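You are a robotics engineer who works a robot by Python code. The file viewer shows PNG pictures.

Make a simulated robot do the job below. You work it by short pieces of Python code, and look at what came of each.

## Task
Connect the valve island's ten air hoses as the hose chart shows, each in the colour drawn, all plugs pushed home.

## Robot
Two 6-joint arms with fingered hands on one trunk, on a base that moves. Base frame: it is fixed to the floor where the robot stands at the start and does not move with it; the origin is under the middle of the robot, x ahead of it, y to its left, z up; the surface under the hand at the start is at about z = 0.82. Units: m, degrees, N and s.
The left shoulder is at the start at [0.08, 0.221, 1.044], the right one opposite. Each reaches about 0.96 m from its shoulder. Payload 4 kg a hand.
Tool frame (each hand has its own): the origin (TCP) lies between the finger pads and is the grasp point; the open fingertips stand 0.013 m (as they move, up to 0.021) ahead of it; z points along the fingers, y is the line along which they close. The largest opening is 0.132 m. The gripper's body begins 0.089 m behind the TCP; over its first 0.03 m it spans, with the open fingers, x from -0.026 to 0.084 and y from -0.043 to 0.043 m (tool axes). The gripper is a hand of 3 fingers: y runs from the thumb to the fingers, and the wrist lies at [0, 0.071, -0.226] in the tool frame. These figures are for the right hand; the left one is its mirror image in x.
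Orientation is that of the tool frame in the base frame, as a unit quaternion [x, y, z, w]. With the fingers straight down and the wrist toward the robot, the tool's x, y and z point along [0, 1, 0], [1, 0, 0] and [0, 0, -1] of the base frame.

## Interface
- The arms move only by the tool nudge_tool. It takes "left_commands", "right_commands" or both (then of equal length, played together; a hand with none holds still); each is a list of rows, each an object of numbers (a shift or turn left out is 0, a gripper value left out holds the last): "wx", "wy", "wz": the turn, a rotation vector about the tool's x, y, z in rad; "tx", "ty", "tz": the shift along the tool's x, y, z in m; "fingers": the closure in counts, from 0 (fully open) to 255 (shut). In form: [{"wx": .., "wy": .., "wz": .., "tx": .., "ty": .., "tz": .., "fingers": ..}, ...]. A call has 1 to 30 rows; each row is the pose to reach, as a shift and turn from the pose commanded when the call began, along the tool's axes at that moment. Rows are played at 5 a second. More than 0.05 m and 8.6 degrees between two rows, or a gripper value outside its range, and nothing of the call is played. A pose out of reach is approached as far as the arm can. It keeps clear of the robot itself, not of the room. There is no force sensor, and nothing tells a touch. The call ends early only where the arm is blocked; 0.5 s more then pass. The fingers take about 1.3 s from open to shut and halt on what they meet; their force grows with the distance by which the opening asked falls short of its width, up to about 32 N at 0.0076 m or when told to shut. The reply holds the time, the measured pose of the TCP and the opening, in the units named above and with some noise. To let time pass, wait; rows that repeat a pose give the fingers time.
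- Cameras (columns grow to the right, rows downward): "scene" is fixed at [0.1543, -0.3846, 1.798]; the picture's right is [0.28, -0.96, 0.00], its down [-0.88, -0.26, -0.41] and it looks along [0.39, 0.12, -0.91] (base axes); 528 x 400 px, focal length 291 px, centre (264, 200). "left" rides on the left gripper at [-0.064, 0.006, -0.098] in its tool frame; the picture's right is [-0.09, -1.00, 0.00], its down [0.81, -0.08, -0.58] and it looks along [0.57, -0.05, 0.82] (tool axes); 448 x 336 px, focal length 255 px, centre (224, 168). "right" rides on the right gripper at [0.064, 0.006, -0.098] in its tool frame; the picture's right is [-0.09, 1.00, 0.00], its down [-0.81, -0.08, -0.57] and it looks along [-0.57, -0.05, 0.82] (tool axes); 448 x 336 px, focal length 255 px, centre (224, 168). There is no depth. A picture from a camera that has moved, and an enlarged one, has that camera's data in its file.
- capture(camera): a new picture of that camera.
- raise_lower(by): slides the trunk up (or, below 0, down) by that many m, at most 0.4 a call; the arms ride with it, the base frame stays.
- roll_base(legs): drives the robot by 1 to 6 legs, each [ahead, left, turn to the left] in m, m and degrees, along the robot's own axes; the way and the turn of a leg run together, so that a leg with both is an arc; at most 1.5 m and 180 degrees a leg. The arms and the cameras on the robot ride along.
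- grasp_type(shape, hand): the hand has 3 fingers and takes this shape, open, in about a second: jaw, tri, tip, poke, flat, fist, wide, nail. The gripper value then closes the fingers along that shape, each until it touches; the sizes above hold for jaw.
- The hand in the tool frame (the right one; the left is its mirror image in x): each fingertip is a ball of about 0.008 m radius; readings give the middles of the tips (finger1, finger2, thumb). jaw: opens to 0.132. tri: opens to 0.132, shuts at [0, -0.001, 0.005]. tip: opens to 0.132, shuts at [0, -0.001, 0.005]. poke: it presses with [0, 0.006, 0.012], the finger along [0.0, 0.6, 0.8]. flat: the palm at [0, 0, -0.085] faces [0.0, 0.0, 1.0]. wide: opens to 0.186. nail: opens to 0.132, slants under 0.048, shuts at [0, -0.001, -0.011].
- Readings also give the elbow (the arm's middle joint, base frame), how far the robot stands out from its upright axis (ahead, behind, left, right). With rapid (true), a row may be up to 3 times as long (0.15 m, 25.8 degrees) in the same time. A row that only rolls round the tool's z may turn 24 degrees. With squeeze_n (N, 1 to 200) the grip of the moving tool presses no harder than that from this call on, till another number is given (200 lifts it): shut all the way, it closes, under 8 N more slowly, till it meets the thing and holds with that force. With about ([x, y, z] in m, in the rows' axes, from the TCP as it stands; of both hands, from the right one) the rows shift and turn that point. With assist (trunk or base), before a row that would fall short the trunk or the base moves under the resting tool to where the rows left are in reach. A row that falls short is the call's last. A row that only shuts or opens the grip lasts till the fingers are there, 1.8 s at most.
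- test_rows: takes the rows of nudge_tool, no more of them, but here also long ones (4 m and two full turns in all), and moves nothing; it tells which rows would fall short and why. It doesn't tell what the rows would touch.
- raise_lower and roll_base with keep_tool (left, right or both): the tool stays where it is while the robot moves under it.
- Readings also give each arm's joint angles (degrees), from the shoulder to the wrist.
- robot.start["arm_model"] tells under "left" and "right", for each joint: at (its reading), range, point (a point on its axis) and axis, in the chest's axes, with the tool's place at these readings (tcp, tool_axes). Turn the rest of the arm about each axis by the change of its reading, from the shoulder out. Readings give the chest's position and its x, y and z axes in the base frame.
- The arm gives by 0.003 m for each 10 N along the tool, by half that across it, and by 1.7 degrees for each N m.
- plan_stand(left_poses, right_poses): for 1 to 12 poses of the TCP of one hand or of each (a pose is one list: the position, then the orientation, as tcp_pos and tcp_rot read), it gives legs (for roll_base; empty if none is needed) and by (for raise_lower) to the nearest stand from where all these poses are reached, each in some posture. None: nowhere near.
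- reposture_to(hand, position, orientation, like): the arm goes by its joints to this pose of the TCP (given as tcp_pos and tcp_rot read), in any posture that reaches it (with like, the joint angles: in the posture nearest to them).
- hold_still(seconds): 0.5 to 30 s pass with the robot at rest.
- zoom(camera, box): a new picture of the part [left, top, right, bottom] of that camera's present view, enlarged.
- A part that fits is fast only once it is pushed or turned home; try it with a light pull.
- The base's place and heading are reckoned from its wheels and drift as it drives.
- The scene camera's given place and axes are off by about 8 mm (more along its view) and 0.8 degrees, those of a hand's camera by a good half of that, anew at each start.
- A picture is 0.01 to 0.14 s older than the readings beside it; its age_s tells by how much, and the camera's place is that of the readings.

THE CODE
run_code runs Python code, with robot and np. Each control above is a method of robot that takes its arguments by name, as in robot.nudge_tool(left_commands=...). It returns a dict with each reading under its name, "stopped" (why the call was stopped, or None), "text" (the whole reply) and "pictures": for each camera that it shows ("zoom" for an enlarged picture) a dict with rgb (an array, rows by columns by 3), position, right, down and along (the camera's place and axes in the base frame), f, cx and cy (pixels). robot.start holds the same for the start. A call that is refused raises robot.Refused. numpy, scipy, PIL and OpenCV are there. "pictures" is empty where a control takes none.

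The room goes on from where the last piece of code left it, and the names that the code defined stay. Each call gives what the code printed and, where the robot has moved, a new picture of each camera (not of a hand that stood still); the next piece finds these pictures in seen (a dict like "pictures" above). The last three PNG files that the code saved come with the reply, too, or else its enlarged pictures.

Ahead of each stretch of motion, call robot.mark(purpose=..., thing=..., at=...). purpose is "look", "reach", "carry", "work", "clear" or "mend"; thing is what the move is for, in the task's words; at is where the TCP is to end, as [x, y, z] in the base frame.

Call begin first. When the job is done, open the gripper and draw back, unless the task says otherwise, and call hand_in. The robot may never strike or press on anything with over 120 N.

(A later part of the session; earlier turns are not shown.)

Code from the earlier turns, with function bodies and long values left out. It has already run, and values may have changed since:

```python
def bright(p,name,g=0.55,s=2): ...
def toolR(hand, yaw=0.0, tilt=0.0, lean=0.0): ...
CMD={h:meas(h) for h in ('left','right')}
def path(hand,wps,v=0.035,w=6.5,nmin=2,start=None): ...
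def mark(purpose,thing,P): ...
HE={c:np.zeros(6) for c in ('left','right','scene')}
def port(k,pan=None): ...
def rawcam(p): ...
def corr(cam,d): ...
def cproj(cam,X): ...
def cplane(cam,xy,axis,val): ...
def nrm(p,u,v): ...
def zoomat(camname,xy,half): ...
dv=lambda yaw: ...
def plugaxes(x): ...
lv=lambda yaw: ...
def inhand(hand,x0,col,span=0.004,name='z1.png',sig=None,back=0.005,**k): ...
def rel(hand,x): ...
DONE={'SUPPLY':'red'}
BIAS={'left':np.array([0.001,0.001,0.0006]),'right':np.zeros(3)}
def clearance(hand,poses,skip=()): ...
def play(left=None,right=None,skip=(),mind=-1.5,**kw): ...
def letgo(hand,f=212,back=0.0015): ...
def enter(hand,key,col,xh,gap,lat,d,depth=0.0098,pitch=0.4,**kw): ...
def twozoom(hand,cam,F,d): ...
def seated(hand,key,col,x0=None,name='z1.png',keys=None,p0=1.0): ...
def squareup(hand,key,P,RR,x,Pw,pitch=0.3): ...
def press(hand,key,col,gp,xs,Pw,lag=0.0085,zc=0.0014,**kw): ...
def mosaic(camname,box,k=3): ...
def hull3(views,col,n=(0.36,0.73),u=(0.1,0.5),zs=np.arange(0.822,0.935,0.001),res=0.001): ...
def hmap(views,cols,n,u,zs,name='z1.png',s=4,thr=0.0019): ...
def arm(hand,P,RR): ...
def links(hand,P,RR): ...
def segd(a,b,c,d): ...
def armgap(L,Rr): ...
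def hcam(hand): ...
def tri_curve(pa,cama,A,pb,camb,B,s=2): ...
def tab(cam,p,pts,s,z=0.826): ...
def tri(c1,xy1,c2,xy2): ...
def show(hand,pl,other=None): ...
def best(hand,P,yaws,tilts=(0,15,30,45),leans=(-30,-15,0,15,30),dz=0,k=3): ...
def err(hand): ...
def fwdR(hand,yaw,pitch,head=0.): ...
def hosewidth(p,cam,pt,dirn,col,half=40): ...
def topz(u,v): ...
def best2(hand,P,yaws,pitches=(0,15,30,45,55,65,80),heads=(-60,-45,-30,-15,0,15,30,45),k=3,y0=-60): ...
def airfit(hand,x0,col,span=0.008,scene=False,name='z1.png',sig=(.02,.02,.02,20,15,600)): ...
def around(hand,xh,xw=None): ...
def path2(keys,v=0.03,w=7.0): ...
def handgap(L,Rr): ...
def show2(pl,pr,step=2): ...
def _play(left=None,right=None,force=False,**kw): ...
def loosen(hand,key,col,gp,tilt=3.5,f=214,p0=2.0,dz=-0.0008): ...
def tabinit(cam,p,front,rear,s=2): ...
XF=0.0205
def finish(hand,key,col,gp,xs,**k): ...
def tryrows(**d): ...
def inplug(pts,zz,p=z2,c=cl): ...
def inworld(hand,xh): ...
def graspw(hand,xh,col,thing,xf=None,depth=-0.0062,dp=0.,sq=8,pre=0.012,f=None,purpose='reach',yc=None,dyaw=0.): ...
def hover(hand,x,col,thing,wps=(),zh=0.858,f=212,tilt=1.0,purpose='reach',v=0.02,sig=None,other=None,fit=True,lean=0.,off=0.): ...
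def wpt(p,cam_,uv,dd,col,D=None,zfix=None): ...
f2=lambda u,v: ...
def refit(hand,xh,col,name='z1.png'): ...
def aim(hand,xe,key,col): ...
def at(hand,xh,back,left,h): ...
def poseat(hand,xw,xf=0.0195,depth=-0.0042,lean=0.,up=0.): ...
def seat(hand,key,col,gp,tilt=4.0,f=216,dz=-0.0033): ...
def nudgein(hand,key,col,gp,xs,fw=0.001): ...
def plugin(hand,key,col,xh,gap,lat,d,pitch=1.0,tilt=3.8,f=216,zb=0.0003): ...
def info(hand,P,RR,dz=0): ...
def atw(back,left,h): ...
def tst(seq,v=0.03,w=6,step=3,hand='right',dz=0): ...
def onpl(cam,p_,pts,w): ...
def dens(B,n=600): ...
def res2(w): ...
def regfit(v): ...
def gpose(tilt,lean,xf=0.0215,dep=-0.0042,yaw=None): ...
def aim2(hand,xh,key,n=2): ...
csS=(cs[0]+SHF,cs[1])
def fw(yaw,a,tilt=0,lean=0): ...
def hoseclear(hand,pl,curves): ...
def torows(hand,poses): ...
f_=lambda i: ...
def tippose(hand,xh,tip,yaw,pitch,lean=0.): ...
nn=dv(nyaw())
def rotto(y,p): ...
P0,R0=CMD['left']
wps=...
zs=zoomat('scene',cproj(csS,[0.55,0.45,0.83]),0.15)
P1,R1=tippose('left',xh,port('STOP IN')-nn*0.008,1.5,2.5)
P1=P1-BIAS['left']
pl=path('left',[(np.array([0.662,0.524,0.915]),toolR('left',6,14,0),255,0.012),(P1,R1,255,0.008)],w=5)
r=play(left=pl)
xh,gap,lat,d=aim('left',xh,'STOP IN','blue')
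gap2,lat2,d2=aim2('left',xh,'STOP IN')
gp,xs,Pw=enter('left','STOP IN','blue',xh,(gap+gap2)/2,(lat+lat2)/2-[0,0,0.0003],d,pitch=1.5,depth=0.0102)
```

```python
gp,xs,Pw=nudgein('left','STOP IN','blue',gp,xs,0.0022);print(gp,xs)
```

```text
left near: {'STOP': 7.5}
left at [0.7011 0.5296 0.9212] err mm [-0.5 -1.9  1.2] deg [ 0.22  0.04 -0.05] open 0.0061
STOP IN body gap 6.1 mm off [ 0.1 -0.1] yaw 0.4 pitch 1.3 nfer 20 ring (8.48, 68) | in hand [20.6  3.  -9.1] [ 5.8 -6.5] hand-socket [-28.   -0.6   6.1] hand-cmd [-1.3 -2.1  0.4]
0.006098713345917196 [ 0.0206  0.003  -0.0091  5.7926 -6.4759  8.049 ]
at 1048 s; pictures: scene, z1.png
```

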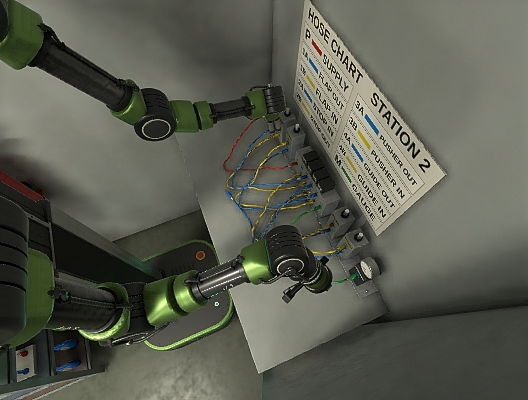

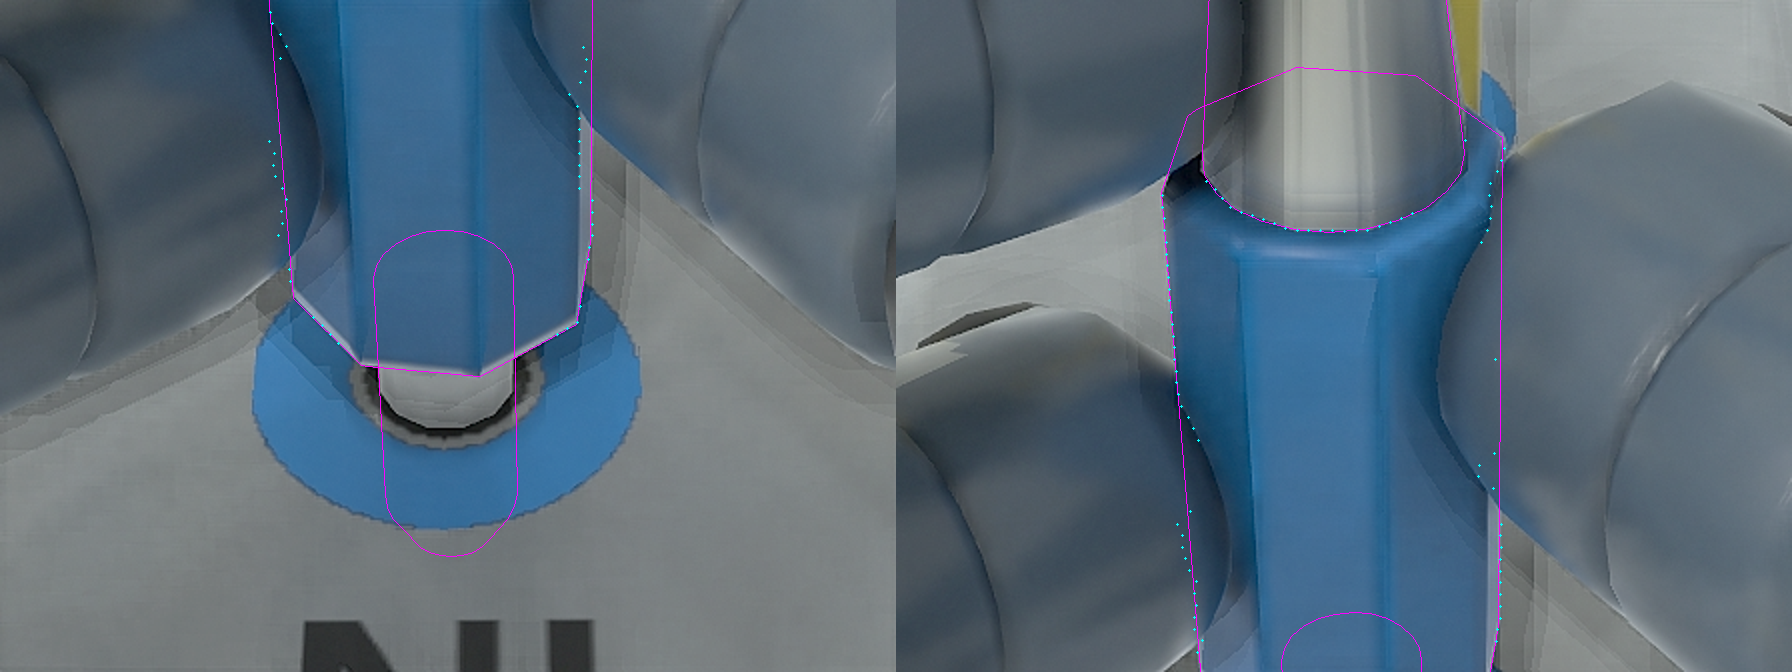

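```python
gp,xs,Pw=seat('left','STOP IN','blue',gp,tilt=4,dz=-0.0028,f=217)
print(gp,xs,DONE.get('STOP IN'))
```

```text
left near: {'STOP': 7.9}
left at [0.6983 0.5299 0.9171] err mm [ 1.9 -1.5  3.1] deg [ 0.29 -0.37 -0.19] open 0.0216
STOP IN body gap 6.3 mm off [-0.6 -0.4] yaw 3.5 pitch 4.3 nfer 22 ring (8.504, 68) | in hand [24.6  1.9 -4. ] [ 6.2 -0.1] hand-socket [-31.2  -0.9   1.8] hand-cmd [ 0.8 -2.4  2.1]
at home: {'STOP': 3.9, 'GUIDE': 10.3}
left near: {'STOP': -3.0, 'GUIDE': 7.0}
left at [0.7055 0.5304 0.9169] err mm [-6.1 -1.3 -0.9] deg [ 0.22  0.35 -0.04] open 0.0097
[[-0.0116, 0.0086, 0.0032], [0.0123, 0.0111, 0.0042], [-0.0004, -0.0119, 0.0037]]
STOP IN body gap -0.9 mm off [-0.1  0. ] yaw 0.9 pitch 0.4 nfer 21 ring (8.537, 68) | in hand [23.8  1.9 -3.6] [ 3.5 -3.2] hand-socket [-23.1  -0.5   2.1] hand-cmd [-6.4 -2.3 -1.4]
left near: {'STOP': -1.7, 'GUIDE': 7.6}
left at [0.704  0.5312 0.9161] err mm [ 2.7 -0.6 -0.3] deg [ 0.35 -0.22 -0.29] open 0.0097
STOP IN body gap -0.9 mm off [-0.1  0. ] yaw 0.9 pitch 0.4 nfer 22 ring (8.578, 67) | in hand [24.6  2.  -4. ] [ 3.7 -3.9] hand-socket [-24.   -0.5   2.2] hand-cmd [ 3.  -2.4  0.1]
DONE STOP IN
-0.0009247030026587548 [ 0.0246  0.002  -0.004   3.6922 -3.9152  8.9734] blue
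at 1054 s; pictures: scene, left, z1.png, z2.png
```

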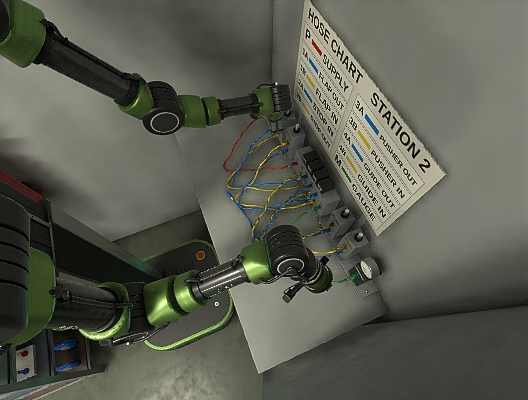

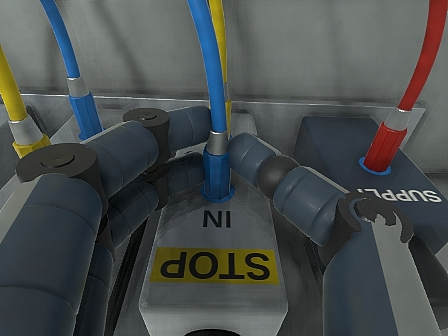

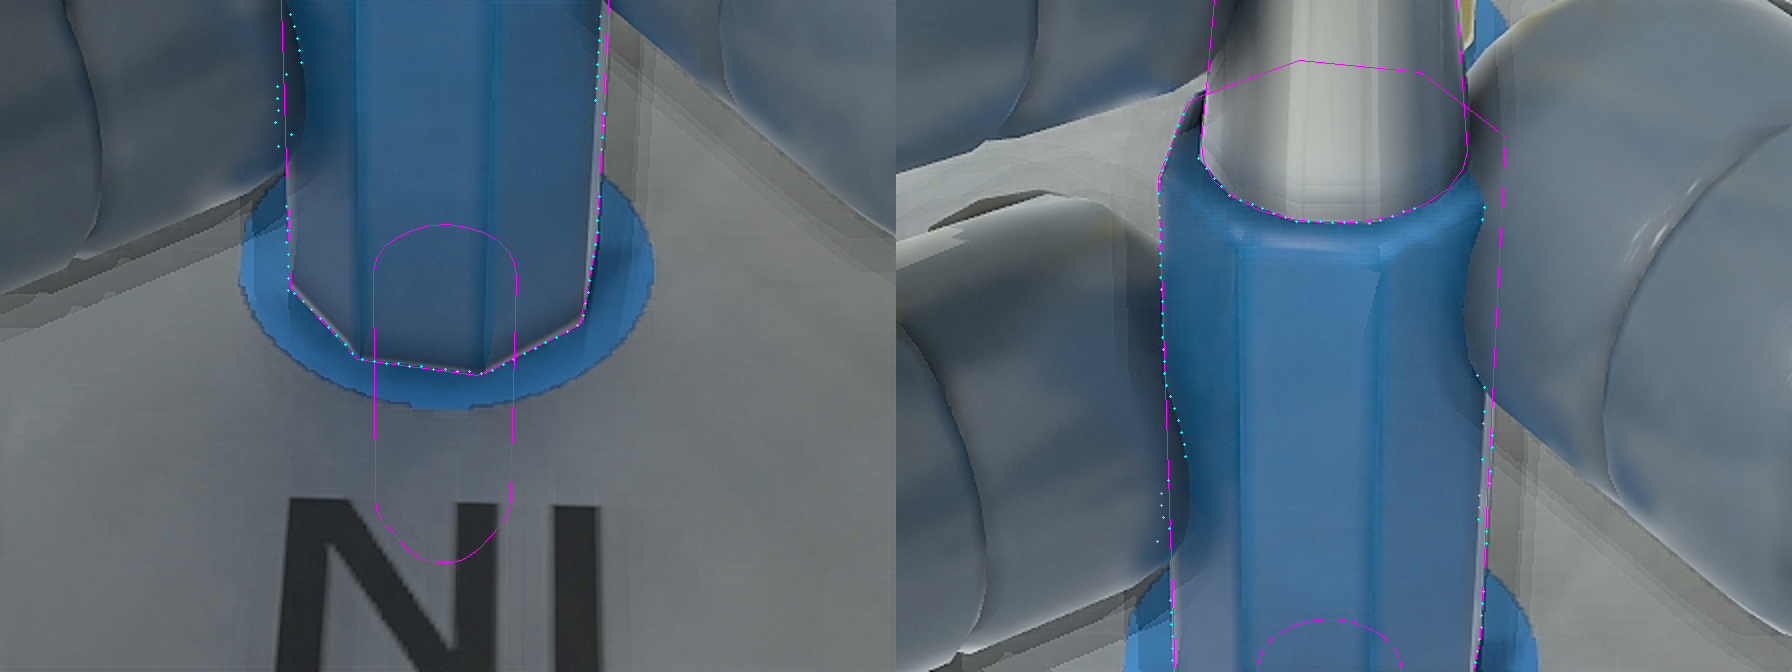

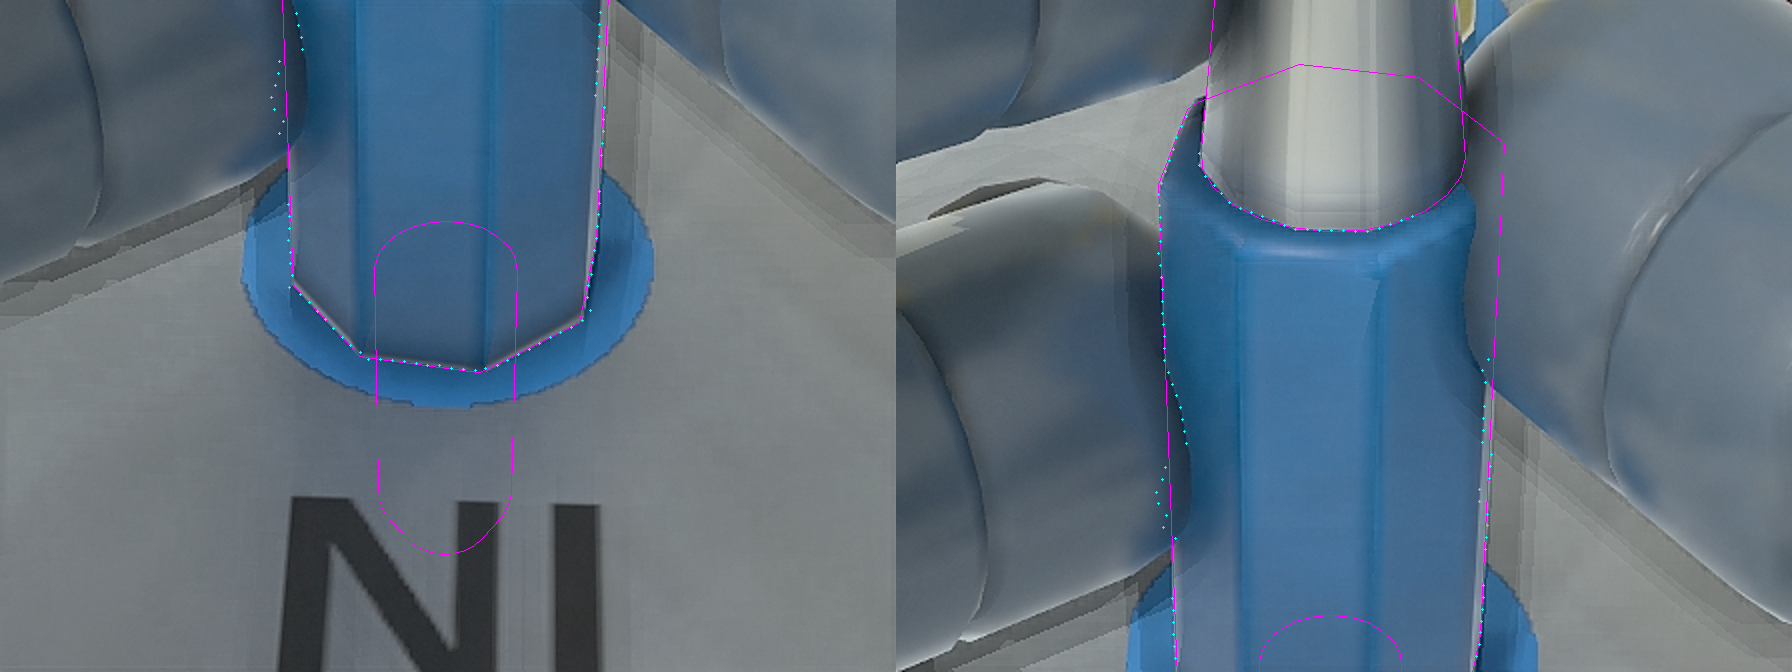

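```python
zs=zoomat('scene',cproj(csS,[0.55,0.22,0.83]),0.2);bright(zs,'b.png',0.7,2)
z2=zoomat('scene',cproj(csS,[0.50,0.30,0.83]),0.09);bright(z2,'c.png',0.7,2)
pr=robot.capture(camera='right')['pictures']['right'];cr=corr(rawcam(pr),HE['right']);bright(pr,'a.png',0.7,2)
```

```text
at 1054 s; pictures: b.png, c.png, a.png
```

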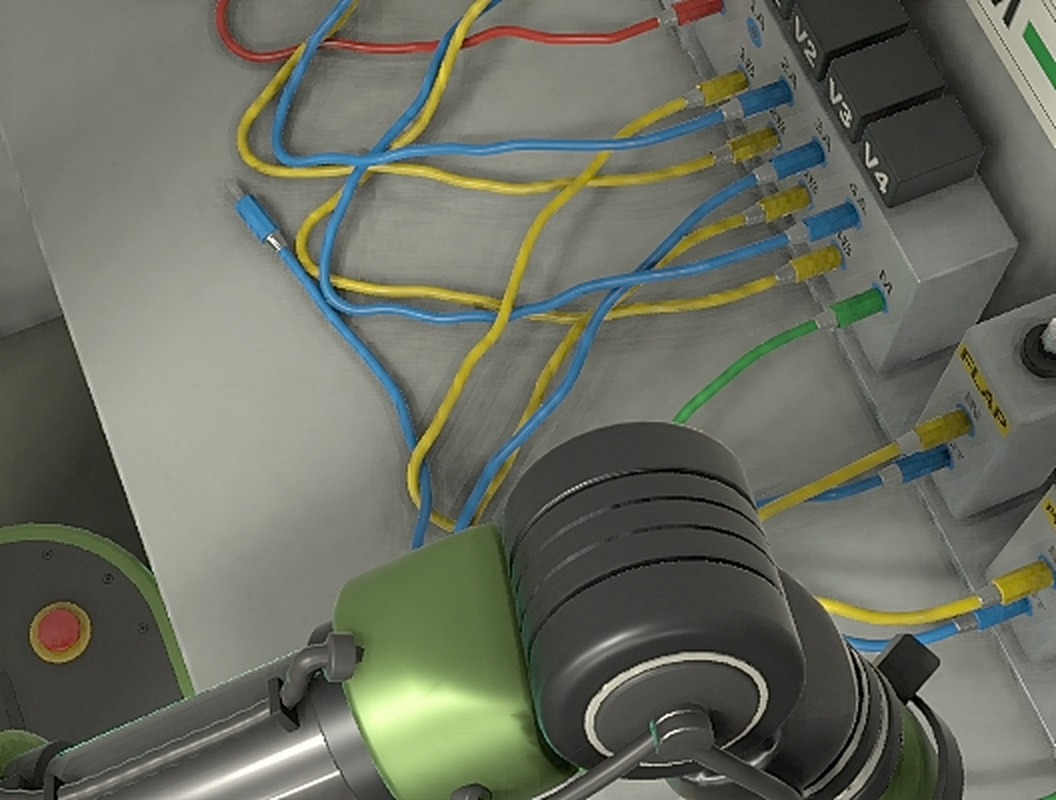

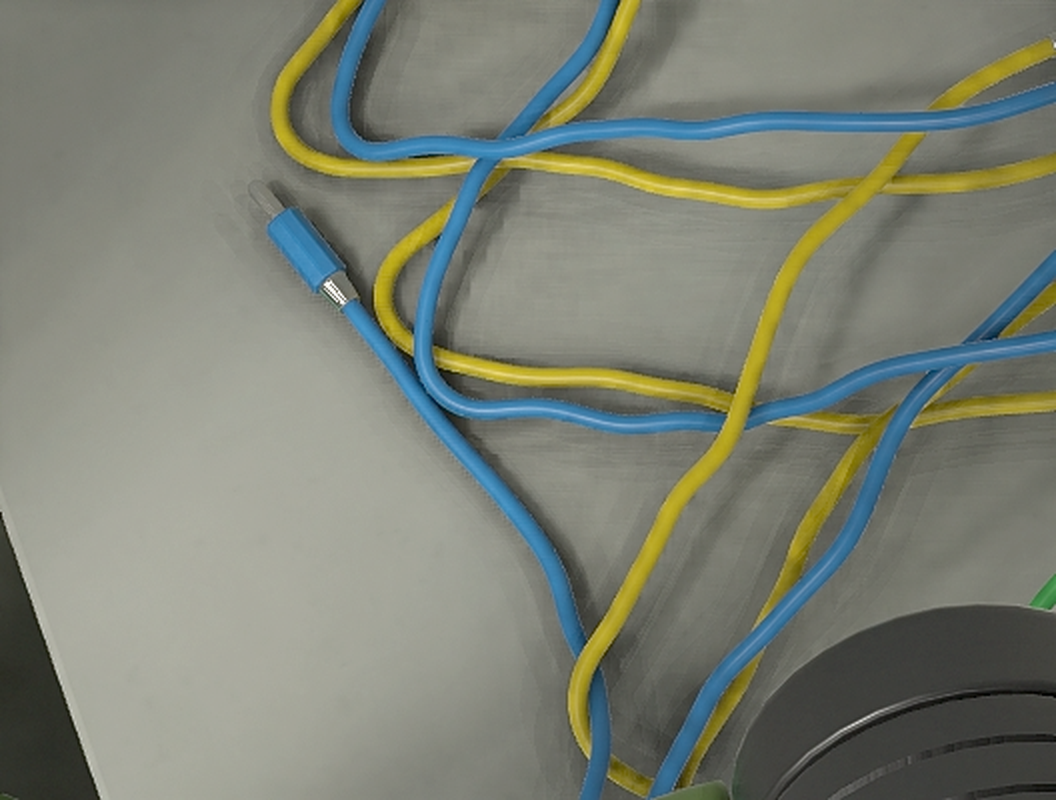

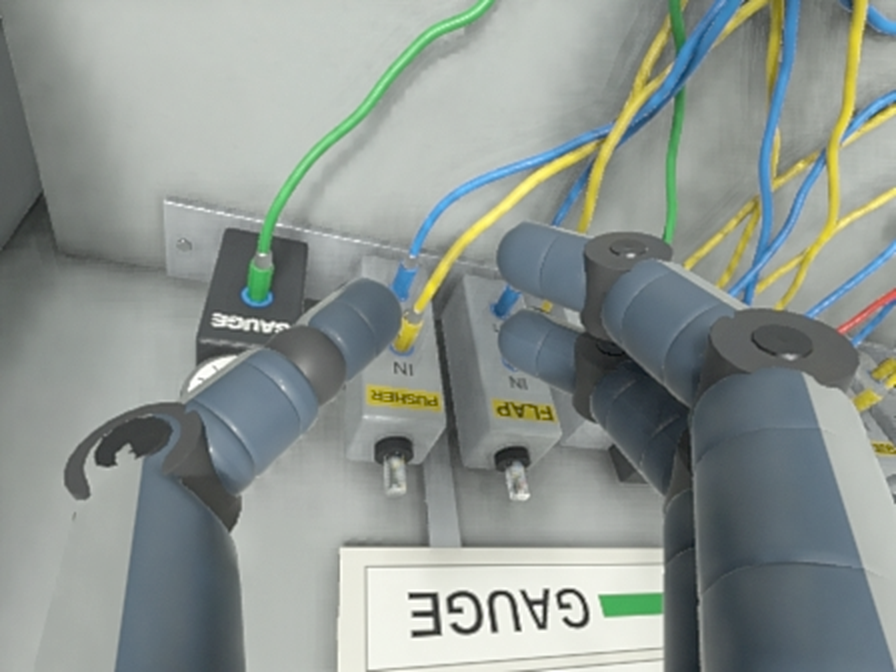

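```python
F=cplane(csS,nrm(z2,280/2,218/2),2,0.828);Tl=cplane(csS,nrm(z2,348/2,305/2),2,0.828);yaw=np.degrees(np.arctan2(*(F-Tl)[1::-1]));print(F,yaw)
x=np.r_[F,yaw,0,0];g=x[:3]-XF*dv(x[3]);hov=np.r_[g[:2],0.856]-BIAS['left']*[0,0,1];Rh=toolR('left',x[3],1,-4)
wps=letgo('left',216)
pl=path('left',wps+[(np.array([0.655,0.515,0.948]),toolR('left',4,4,-2),214,0.03),(np.array([0.56,0.45,0.925]),toolR('left',48,5,-14),214,0.04),(np.array([0.475,0.385,0.885]),toolR('left',92,2,-12),214,0.035),(hov,Rh,214,0.02)],w=7.5)
print([info('left',p[0],p[1])[0] for p in pl],clearance('left',pl,['plug STOP IN']),tryrows(left=pl).splitlines()[0])
```

```text
[0.4529 0.3892 0.828 ] 103.83276531905007
left near: {'STOP': 6.1, 'GUIDE': 11.7, 'plug STOP IN': 0.9}
left at [0.7046 0.5314 0.9183] err mm [ 1.7 -0.4  1.9] deg [ 0.35 -0.22 -0.19] open 0.0201
[36, 34, 32, 26, 21, 16, 13, 10, 7, 5, 3, 1, 0, -1, 0, 1, 2, 3, 3] {'STOP': 6.3, 'GUIDE': 11.9} every row is in reach
at 1055 s; pictures: scene, left
```

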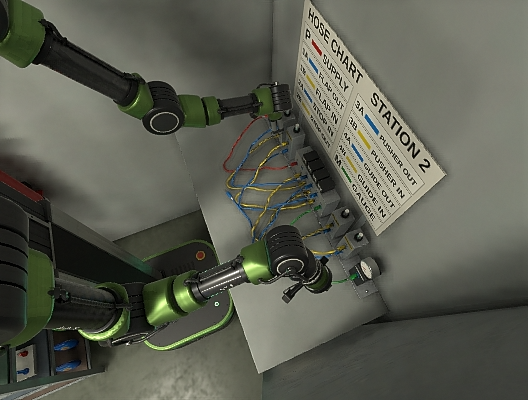

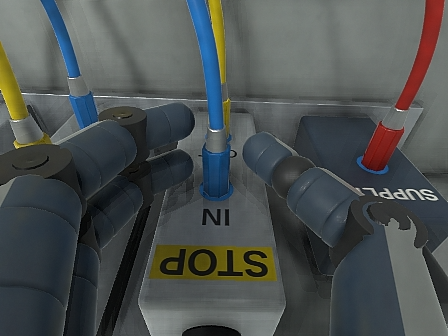

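```python
Rh=toolR('left',x[3],1,-5)
pl=path('left',wps+[(np.array([0.655,0.515,0.948]),toolR('left',4,4,-3),214,0.03),(np.array([0.56,0.45,0.925]),toolR('left',48,8,-20),214,0.04),(np.array([0.478,0.388,0.885]),toolR('left',92,2,-17),214,0.035),(hov,Rh,214,0.02)],w=7.5)
print([info('left',p[0],p[1])[0] for p in pl])
mark('reach','blue hose plug for 1A',hov);r=play(left=pl,skip=['plug STOP IN'])
xh=inhand('left',rel('left',x),'blue',span=0.008,sig=[.02,.02,.002,20,2,600],back=0.008);xw=inworld('left',xh);print(xh,xw)
pa=robot.capture(camera='left')['pictures']['left'];ca=corr(rawcam(pa),HE['left']);bright(pa,'a.png',0.7,2)
```

```text
[36, 34, 33, 27, 22, 18, 16, 13, 12, 11, 10, 8, 6, 5, 5, 5, 6, 5, 4, 4]
left near: {'STOP': 6.3, 'GUIDE': 11.9}
left at [0.459  0.3704 0.8535] err mm [ 1.2  1.1 -1.3] deg [ 0.3  -0.16 -0.1 ] open 0.0207
plug [ 0.0183  0.0039 -0.0249] yaw 1.2 pitch 2.2 roll 9 n [134, 49, 23] med res 0.27 score 0.91
[ 0.0183  0.0039 -0.0249  1.1533  2.1566  9.2765] [  0.4529   0.3883   0.8288 105.1741   3.287    9.2765]
at 1060 s; pictures: scene, left, z1.png, a.png
```

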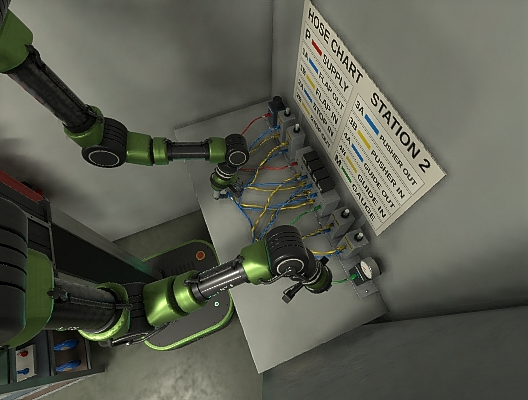

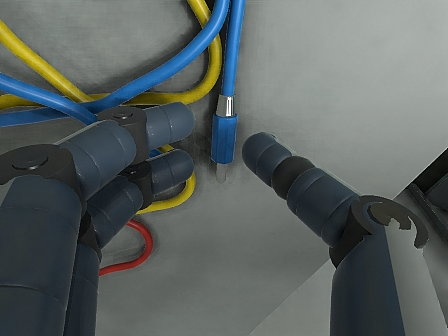

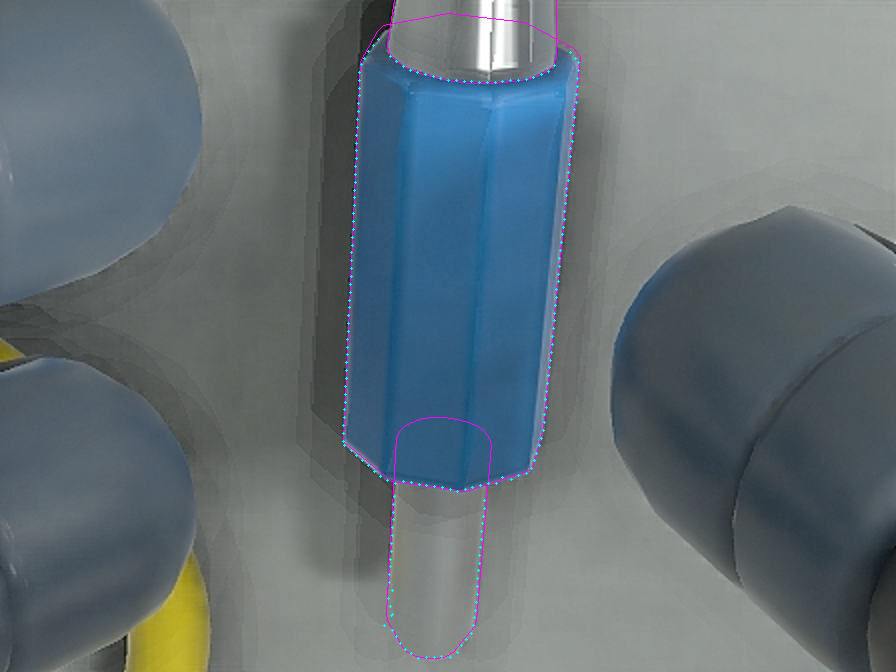

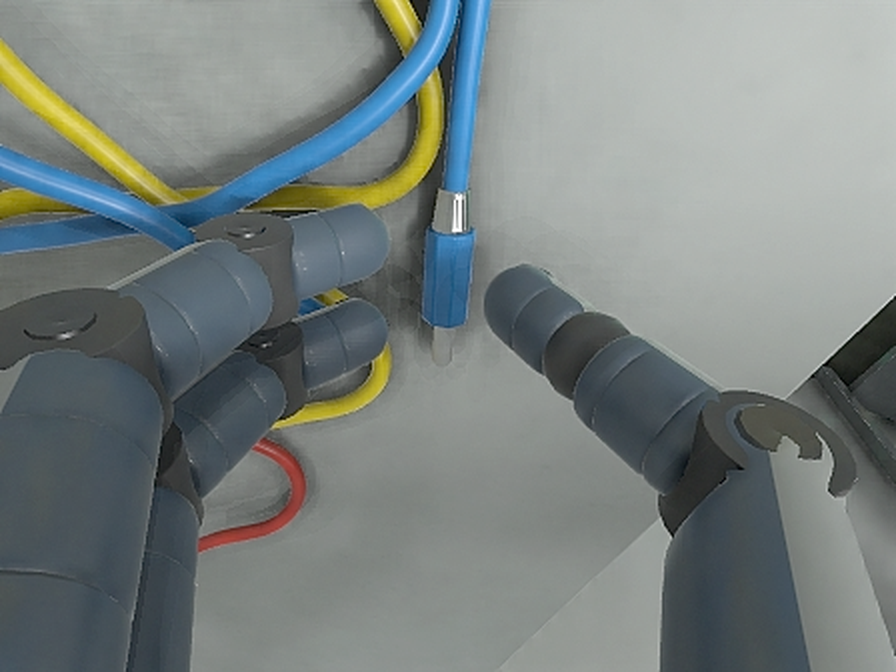

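```python
def loc(X): return (round(float(-(X-xw[:3])@dv(xw[3]))*1e3,1),round(float((X-xw[:3])@lv(xw[3]))*1e3,1),round(float(X[2]),4))
print('4B');Q=tri_curve(pa,ca,[(400,20),(430,100),(420,160),(370,195),(300,195),(200,195)],z2,csS,[(520,378),(440,360),(400,340),(382,300),(395,262),(440,222),(490,180)]);print([loc(q) for q in Q])
print('4A');Q=tri_curve(pa,ca,[(443,10),(420,60),(370,115),(290,165),(210,205)],z2,csS,[(540,410),(470,410),(435,390),(423,345),(432,275),(460,215),(490,162),(540,105)]);print([loc(q) for q in Q])
print('2B',[loc(cplane(ca,nrm(pa,a[0]/2,a[1]/2),2,0.826)) for a in [(335,295),(380,350),(375,392),(320,413)]])
print('B1',[loc(cplane(ca,nrm(pa,a[0]/2,a[1]/2),2,0.825)) for a in [(457,185),(463,110),(475,10)]])
```

```text
4B
(400, 20) [0.4702 0.3132 0.9197] 0.0
(430, 100) [0.474  0.3395 0.8166] 0.0
(420, 160) [0.472  0.3501 0.8274] 0.5
(370, 195) [0.4842 0.3741 0.8015] 0.1
(300, 195) [0.5012 0.3758 0.8136] 0.0
(200, 195) [0.5169 0.371  0.8387] 1.2
[(76.9, 3.0, 0.9197), (52.6, -7.6, 0.8166), (41.8, -8.5, 0.8274), (21.8, -26.5, 0.8015), (24.7, -43.4, 0.8136), (33.4, -57.2, 0.8387)]
4A
(443, 10) [0.4774 0.3217 0.8127] 0.7
(420, 60) [0.4793 0.3333 0.8105] 0.0
(370, 115) [0.5393 0.4435 0.488 ] 0.0
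(290, 165) [0.4989 0.3591 0.8346] 0.1
(210, 205) [0.5174 0.3772 0.8321] 0.0
[(70.6, -6.2, 0.8127), (60.0, -11.1, 0.8105), (-30.7, -97.9, 0.488), (40.2, -36.8, 0.8346), (27.6, -59.4, 0.8321)]
2B [(1.1, -31.7, 0.826), (-17.0, -19.2, 0.826), (-34.6, -21.2, 0.826), (-47.1, -40.5, 0.826)]
B1 [(35.7, 0.7, 0.825), (52.8, 0.8, 0.825), (71.7, 1.8, 0.825)]
at 1060 s; pictures: none, as the robot has not moved
```

```python
print([loc(cplane(ca,nrm(pa,a[0]/2,a[1]/2),2,0.826)) for a in [(430,100),(420,160),(370,195),(300,195)]])
e=err('left');Rg=toolR('left',105,1,-2)
wps=[(atw(0.0135,0.002,0.015),toolR('left',105,1,-3),217,0.006),(atw(0.0135,0.002,0.0078),Rg,217,0.004),(atw(0.0168,0.0005,0.0066),Rg,217,0.003)]
pl=path('left',wps);print([info('left',p[0],p[1])[0] for p in pl])
mark('reach','blue hose plug for 1A',pl[-1][0]);r=play(left=pl);print(r['left_fingertips'])
xh=inhand('left',rel('left',xw),'blue',span=0.004,sig=[.02,.02,.002,20,2,600]);print(xh)
```

```text
[(54.5, -6.6, 0.826), (41.2, -8.4, 0.826), (31.5, -20.7, 0.826), (29.8, -38.6, 0.826)]
[4, 4, 4, 5, 5, 5, 5]
left at [0.4584 0.3706 0.8371] err mm [ 2.8 -0.2  0.4] deg [ 0.29 -0.46 -0.12] open 0.0192
[[-0.0117, 0.0173, 0.005], [0.0125, 0.0181, 0.0056], [-0.0005, -0.019, 0.0043]]
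plug [ 0.0187  0.0003 -0.0082] yaw 0.3 pitch 2.7 roll 7 n [126, 45, 23] med res 0.21 score 0.88
[ 0.0187  0.0003 -0.0082  0.2778  2.6886  7.3842]
at 1062 s; pictures: scene, left, z1.png
```

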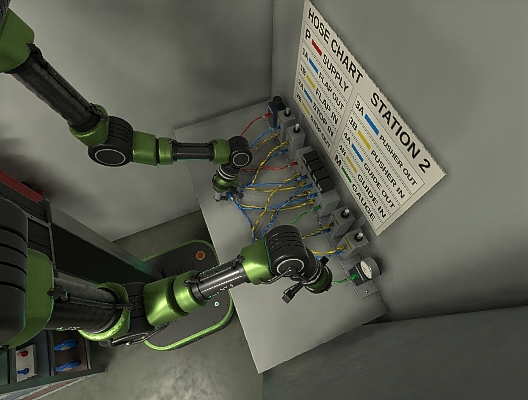

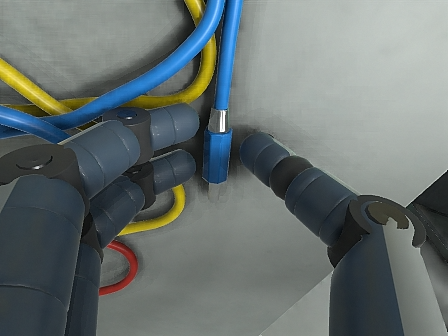

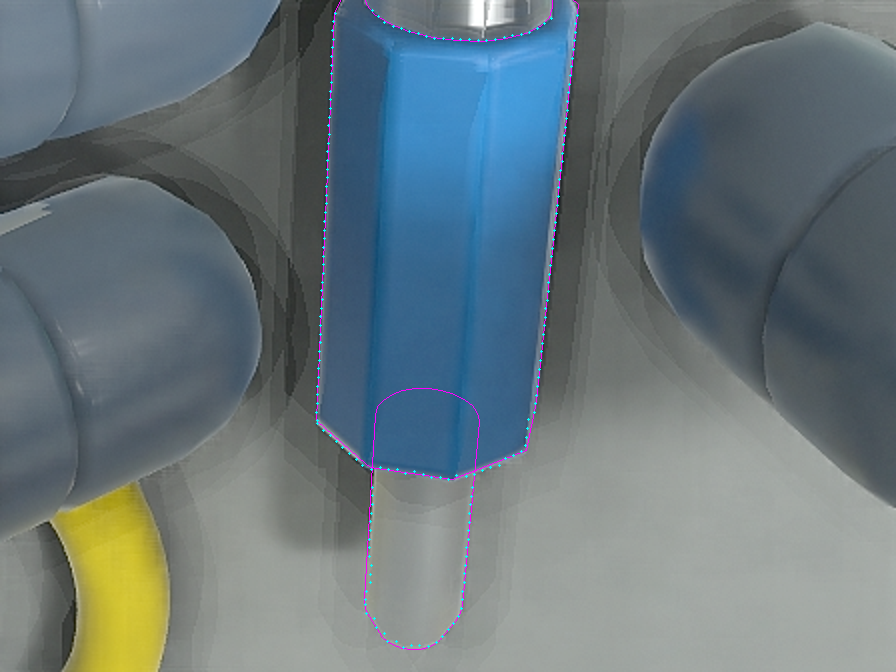

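```python
P0,R0=CMD['left'];g=P0+[0,0,-0.0036]+dv(105)*0.001
r=play(left=path('left',[(g,R0,217,0.003)])+[(g,R0,255)]*2,squeeze_n=8);print(r['left_fingertips'])
xh=inhand('left',[0.018,0.0015,-0.006,1,2,7],'blue',span=0.003,dyaw=6,sig=[.01,.01,.002,10,3,600]);print(xh)
```

```text
left at [0.4586 0.3707 0.8365] err mm [ 3.2 -1.   3.4] deg [ 0.11 -0.77 -0.02] open 0.0098
[[-0.0121, 0.0136, 0.0046], [0.0123, 0.0131, 0.0051], [-0.0001, -0.0093, 0.0031]]
plug [ 0.0184  0.0005 -0.0071] yaw 5.4 pitch 2.3 roll 17 n [79, 45, 14] med res 0.32 score 0.73
[ 0.0184  0.0005 -0.0071  5.3815  2.2794 16.8987]
at 1064 s; pictures: scene, left, z1.png
```

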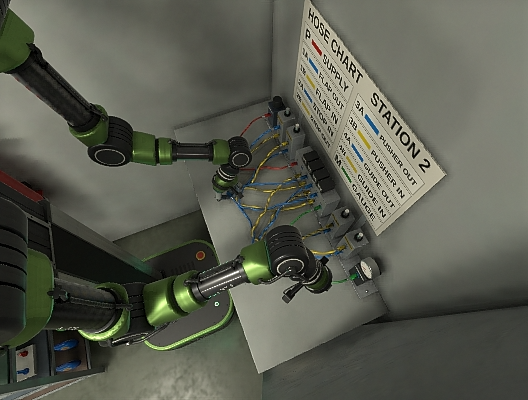

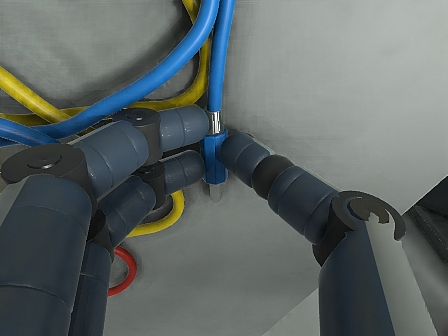

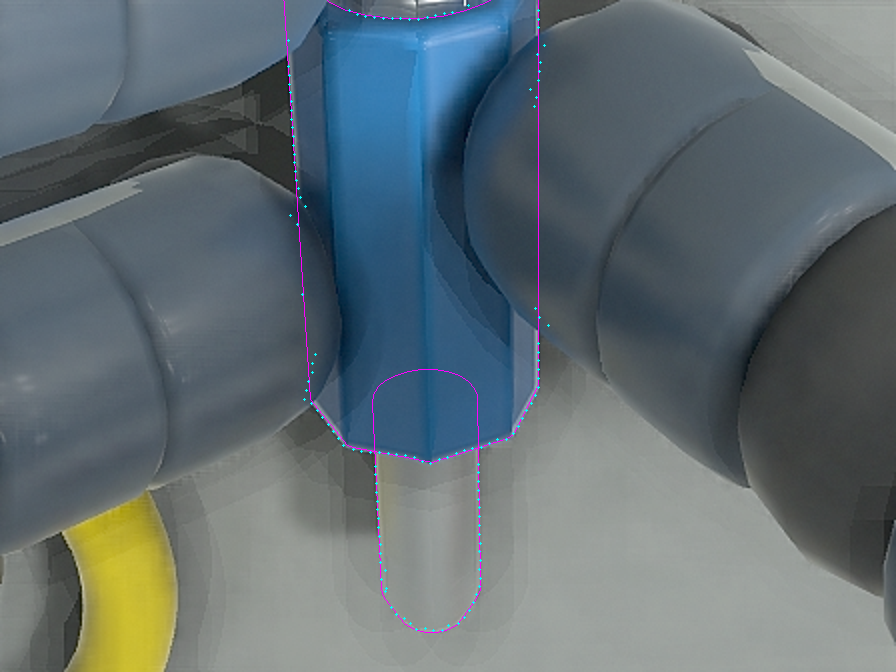

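```python
P0,R0=CMD['left'];l_=lv(105);f_=dv(105)
g1=P0+[0,0,0.005]+l_*0.002;g2=P0+[0,0,0.005]+l_*0.014+f_*0.002;g3=g2-[0,0,0.002]
pl=path('left',[(g1,R0,255,0.003),(g2,R0,255,0.006),(g3,R0,255,0.003)])+[(g3,R0,220),(g3,R0,220)]
mark('mend','blue hose plug for 1A',g3);r=play(left=pl);print(r['left_fingertips'])
xh=inhand('left',[0.018,-0.002,-0.007,3,2,10],'blue',span=0.005,dyaw=8,sig=[.01,.01,.002,10,3,600]);print(xh)
```

```text
left at [0.4437 0.3699 0.8375] err mm [ 2.4 -0.1  1.4] deg [ 0.4  -0.48 -0.27] open 0.0168
[[-0.0122, 0.0168, 0.0053], [0.0115, 0.0156, 0.0061], [-0.0003, -0.0172, 0.0045]]
plug [ 0.0179 -0.0004 -0.0065] yaw 9.6 pitch 6.0 roll 15 n [104, 49, 12] med res 0.14 score 0.77
[ 0.0179 -0.0004 -0.0065  9.5637  5.9761 14.8539]
at 1067 s; pictures: scene, left, z1.png
```

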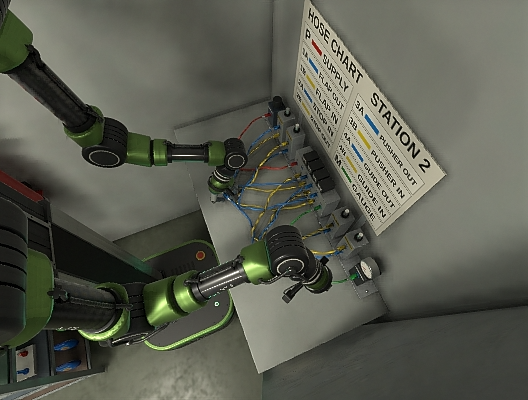

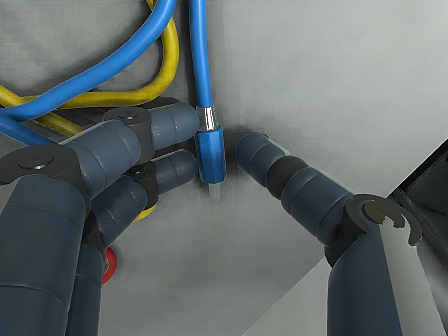

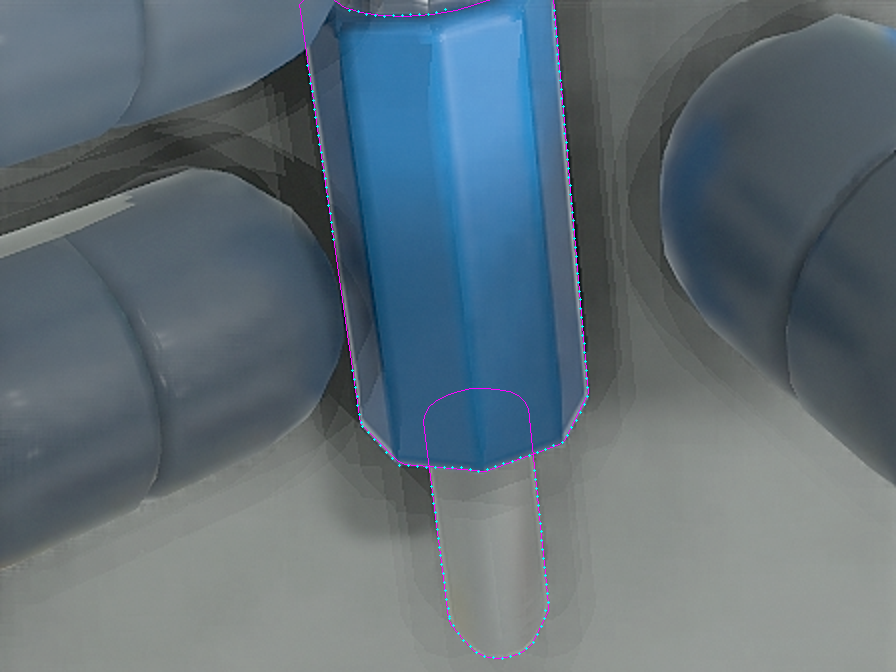

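```python
P0,R0=CMD['left'];Hh=R0@toolR('left').T
thp=xh[:3]-plugaxes(xh)[:,0]*0.0165
g=P0+Hh@(thp*[1,1,0])+[0,0,-0.0034]+lv(110)*0.0005;Rg=toolR('left',111,0.5,-1.5)
print([info('left',g,Rg)[0]])
r=play(left=path('left',[(g,Rg,219,0.002)],w=4)+[(g,Rg,255)]*2,squeeze_n=8);print(r['left_fingertips'])
xh=inhand('left',[0.0165,0.0015,-0.005,3,5,15],'blue',span=0.003,dyaw=6,sig=[.01,.01,.002,10,3,600]);print(xh)
```

```text
[7]
left at [0.4444 0.3716 0.8344] err mm [ 1.  -0.8  1.6] deg [ 0.1   0.12 -0.  ] open 0.0084
[[-0.0117, 0.0096, 0.0045], [0.0115, 0.0103, 0.0056], [-0.001, -0.0141, 0.0034]]
plug [ 0.017   0.0037 -0.0054] yaw 5.6 pitch 4.1 roll 12 n [85, 46, 13] med res 0.26 score 0.79
[ 0.017   0.0037 -0.0054  5.6165  4.0918 11.5478]
at 1069 s; pictures: scene, left, z1.png
```

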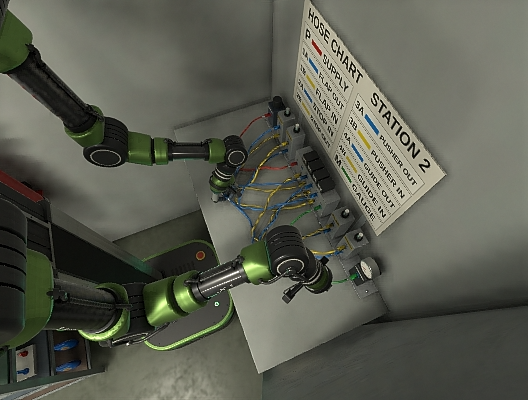

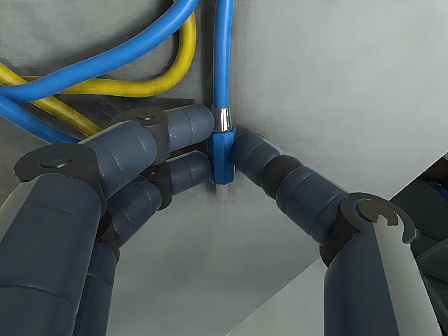

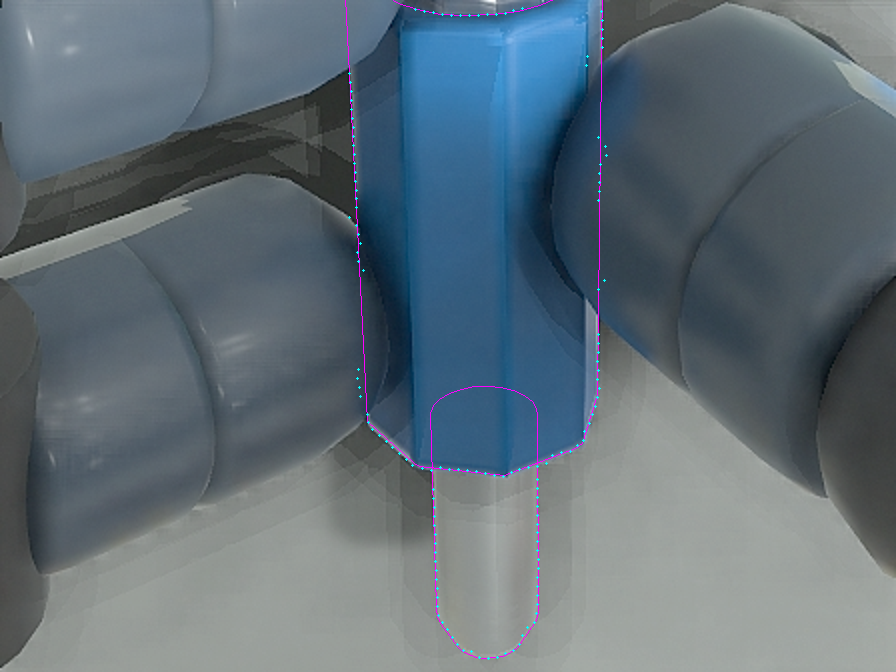

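```python
P0,R0=CMD['left']
wps=[(P0+[0,-0.001,0.019],toolR('left',110,7,-6),255,0.008),(np.array([0.452,0.368,0.884]),toolR('left',103,17,-16),255,0.012),(np.array([0.495,0.356,0.888]),toolR('left',84,18,-17),255,0.014),(np.array([0.528,0.332,0.882]),toolR('left',64,15,-10),255,0.012)]
pl=path('left',wps,w=5);print([info('left',p[0],p[1])[0] for p in pl]);t=tryrows(left=pl).splitlines()[0];print(t)
mark('carry','blue hose plug to 1A',pl[-1][0]);r=play(left=pl);print(r['left_fingertips'])
xh=refit('left',xh,'blue');print(xh)
pa=robot.capture(camera='left')['pictures']['left'];ca=corr(rawcam(pa),HE['left']);bright(pa,'a.png',0.7,2)
z3=zoomat('scene',cproj(csS,[0.53,0.28,0.83]),0.11);bright(z3,'c.png',0.7,2)
```

```text
[7, 6, 6, 5, 4, 3, 3, 2, 2, 3, 3, 2, 2, 2, 2, 2]
every row is in reach
left at [0.5302 0.3297 0.8832] err mm [ 2.2 -2.3  1.2] deg [ 0.4  -0.24  0.04] open 0.0093
[[-0.012, 0.0103, 0.0052], [0.0115, 0.0103, 0.0056], [-0.001, -0.0141, 0.0034]]
plug [ 0.0175  0.0034 -0.0052] yaw 6.7 pitch 6.4 roll 3 n [93, 49, 0] med res 0.39 score None
[ 0.0175  0.0034 -0.0052  6.7157  6.4267  3.0332]
at 1072 s; pictures: scene, left, z1.png, a.png, c.png
```

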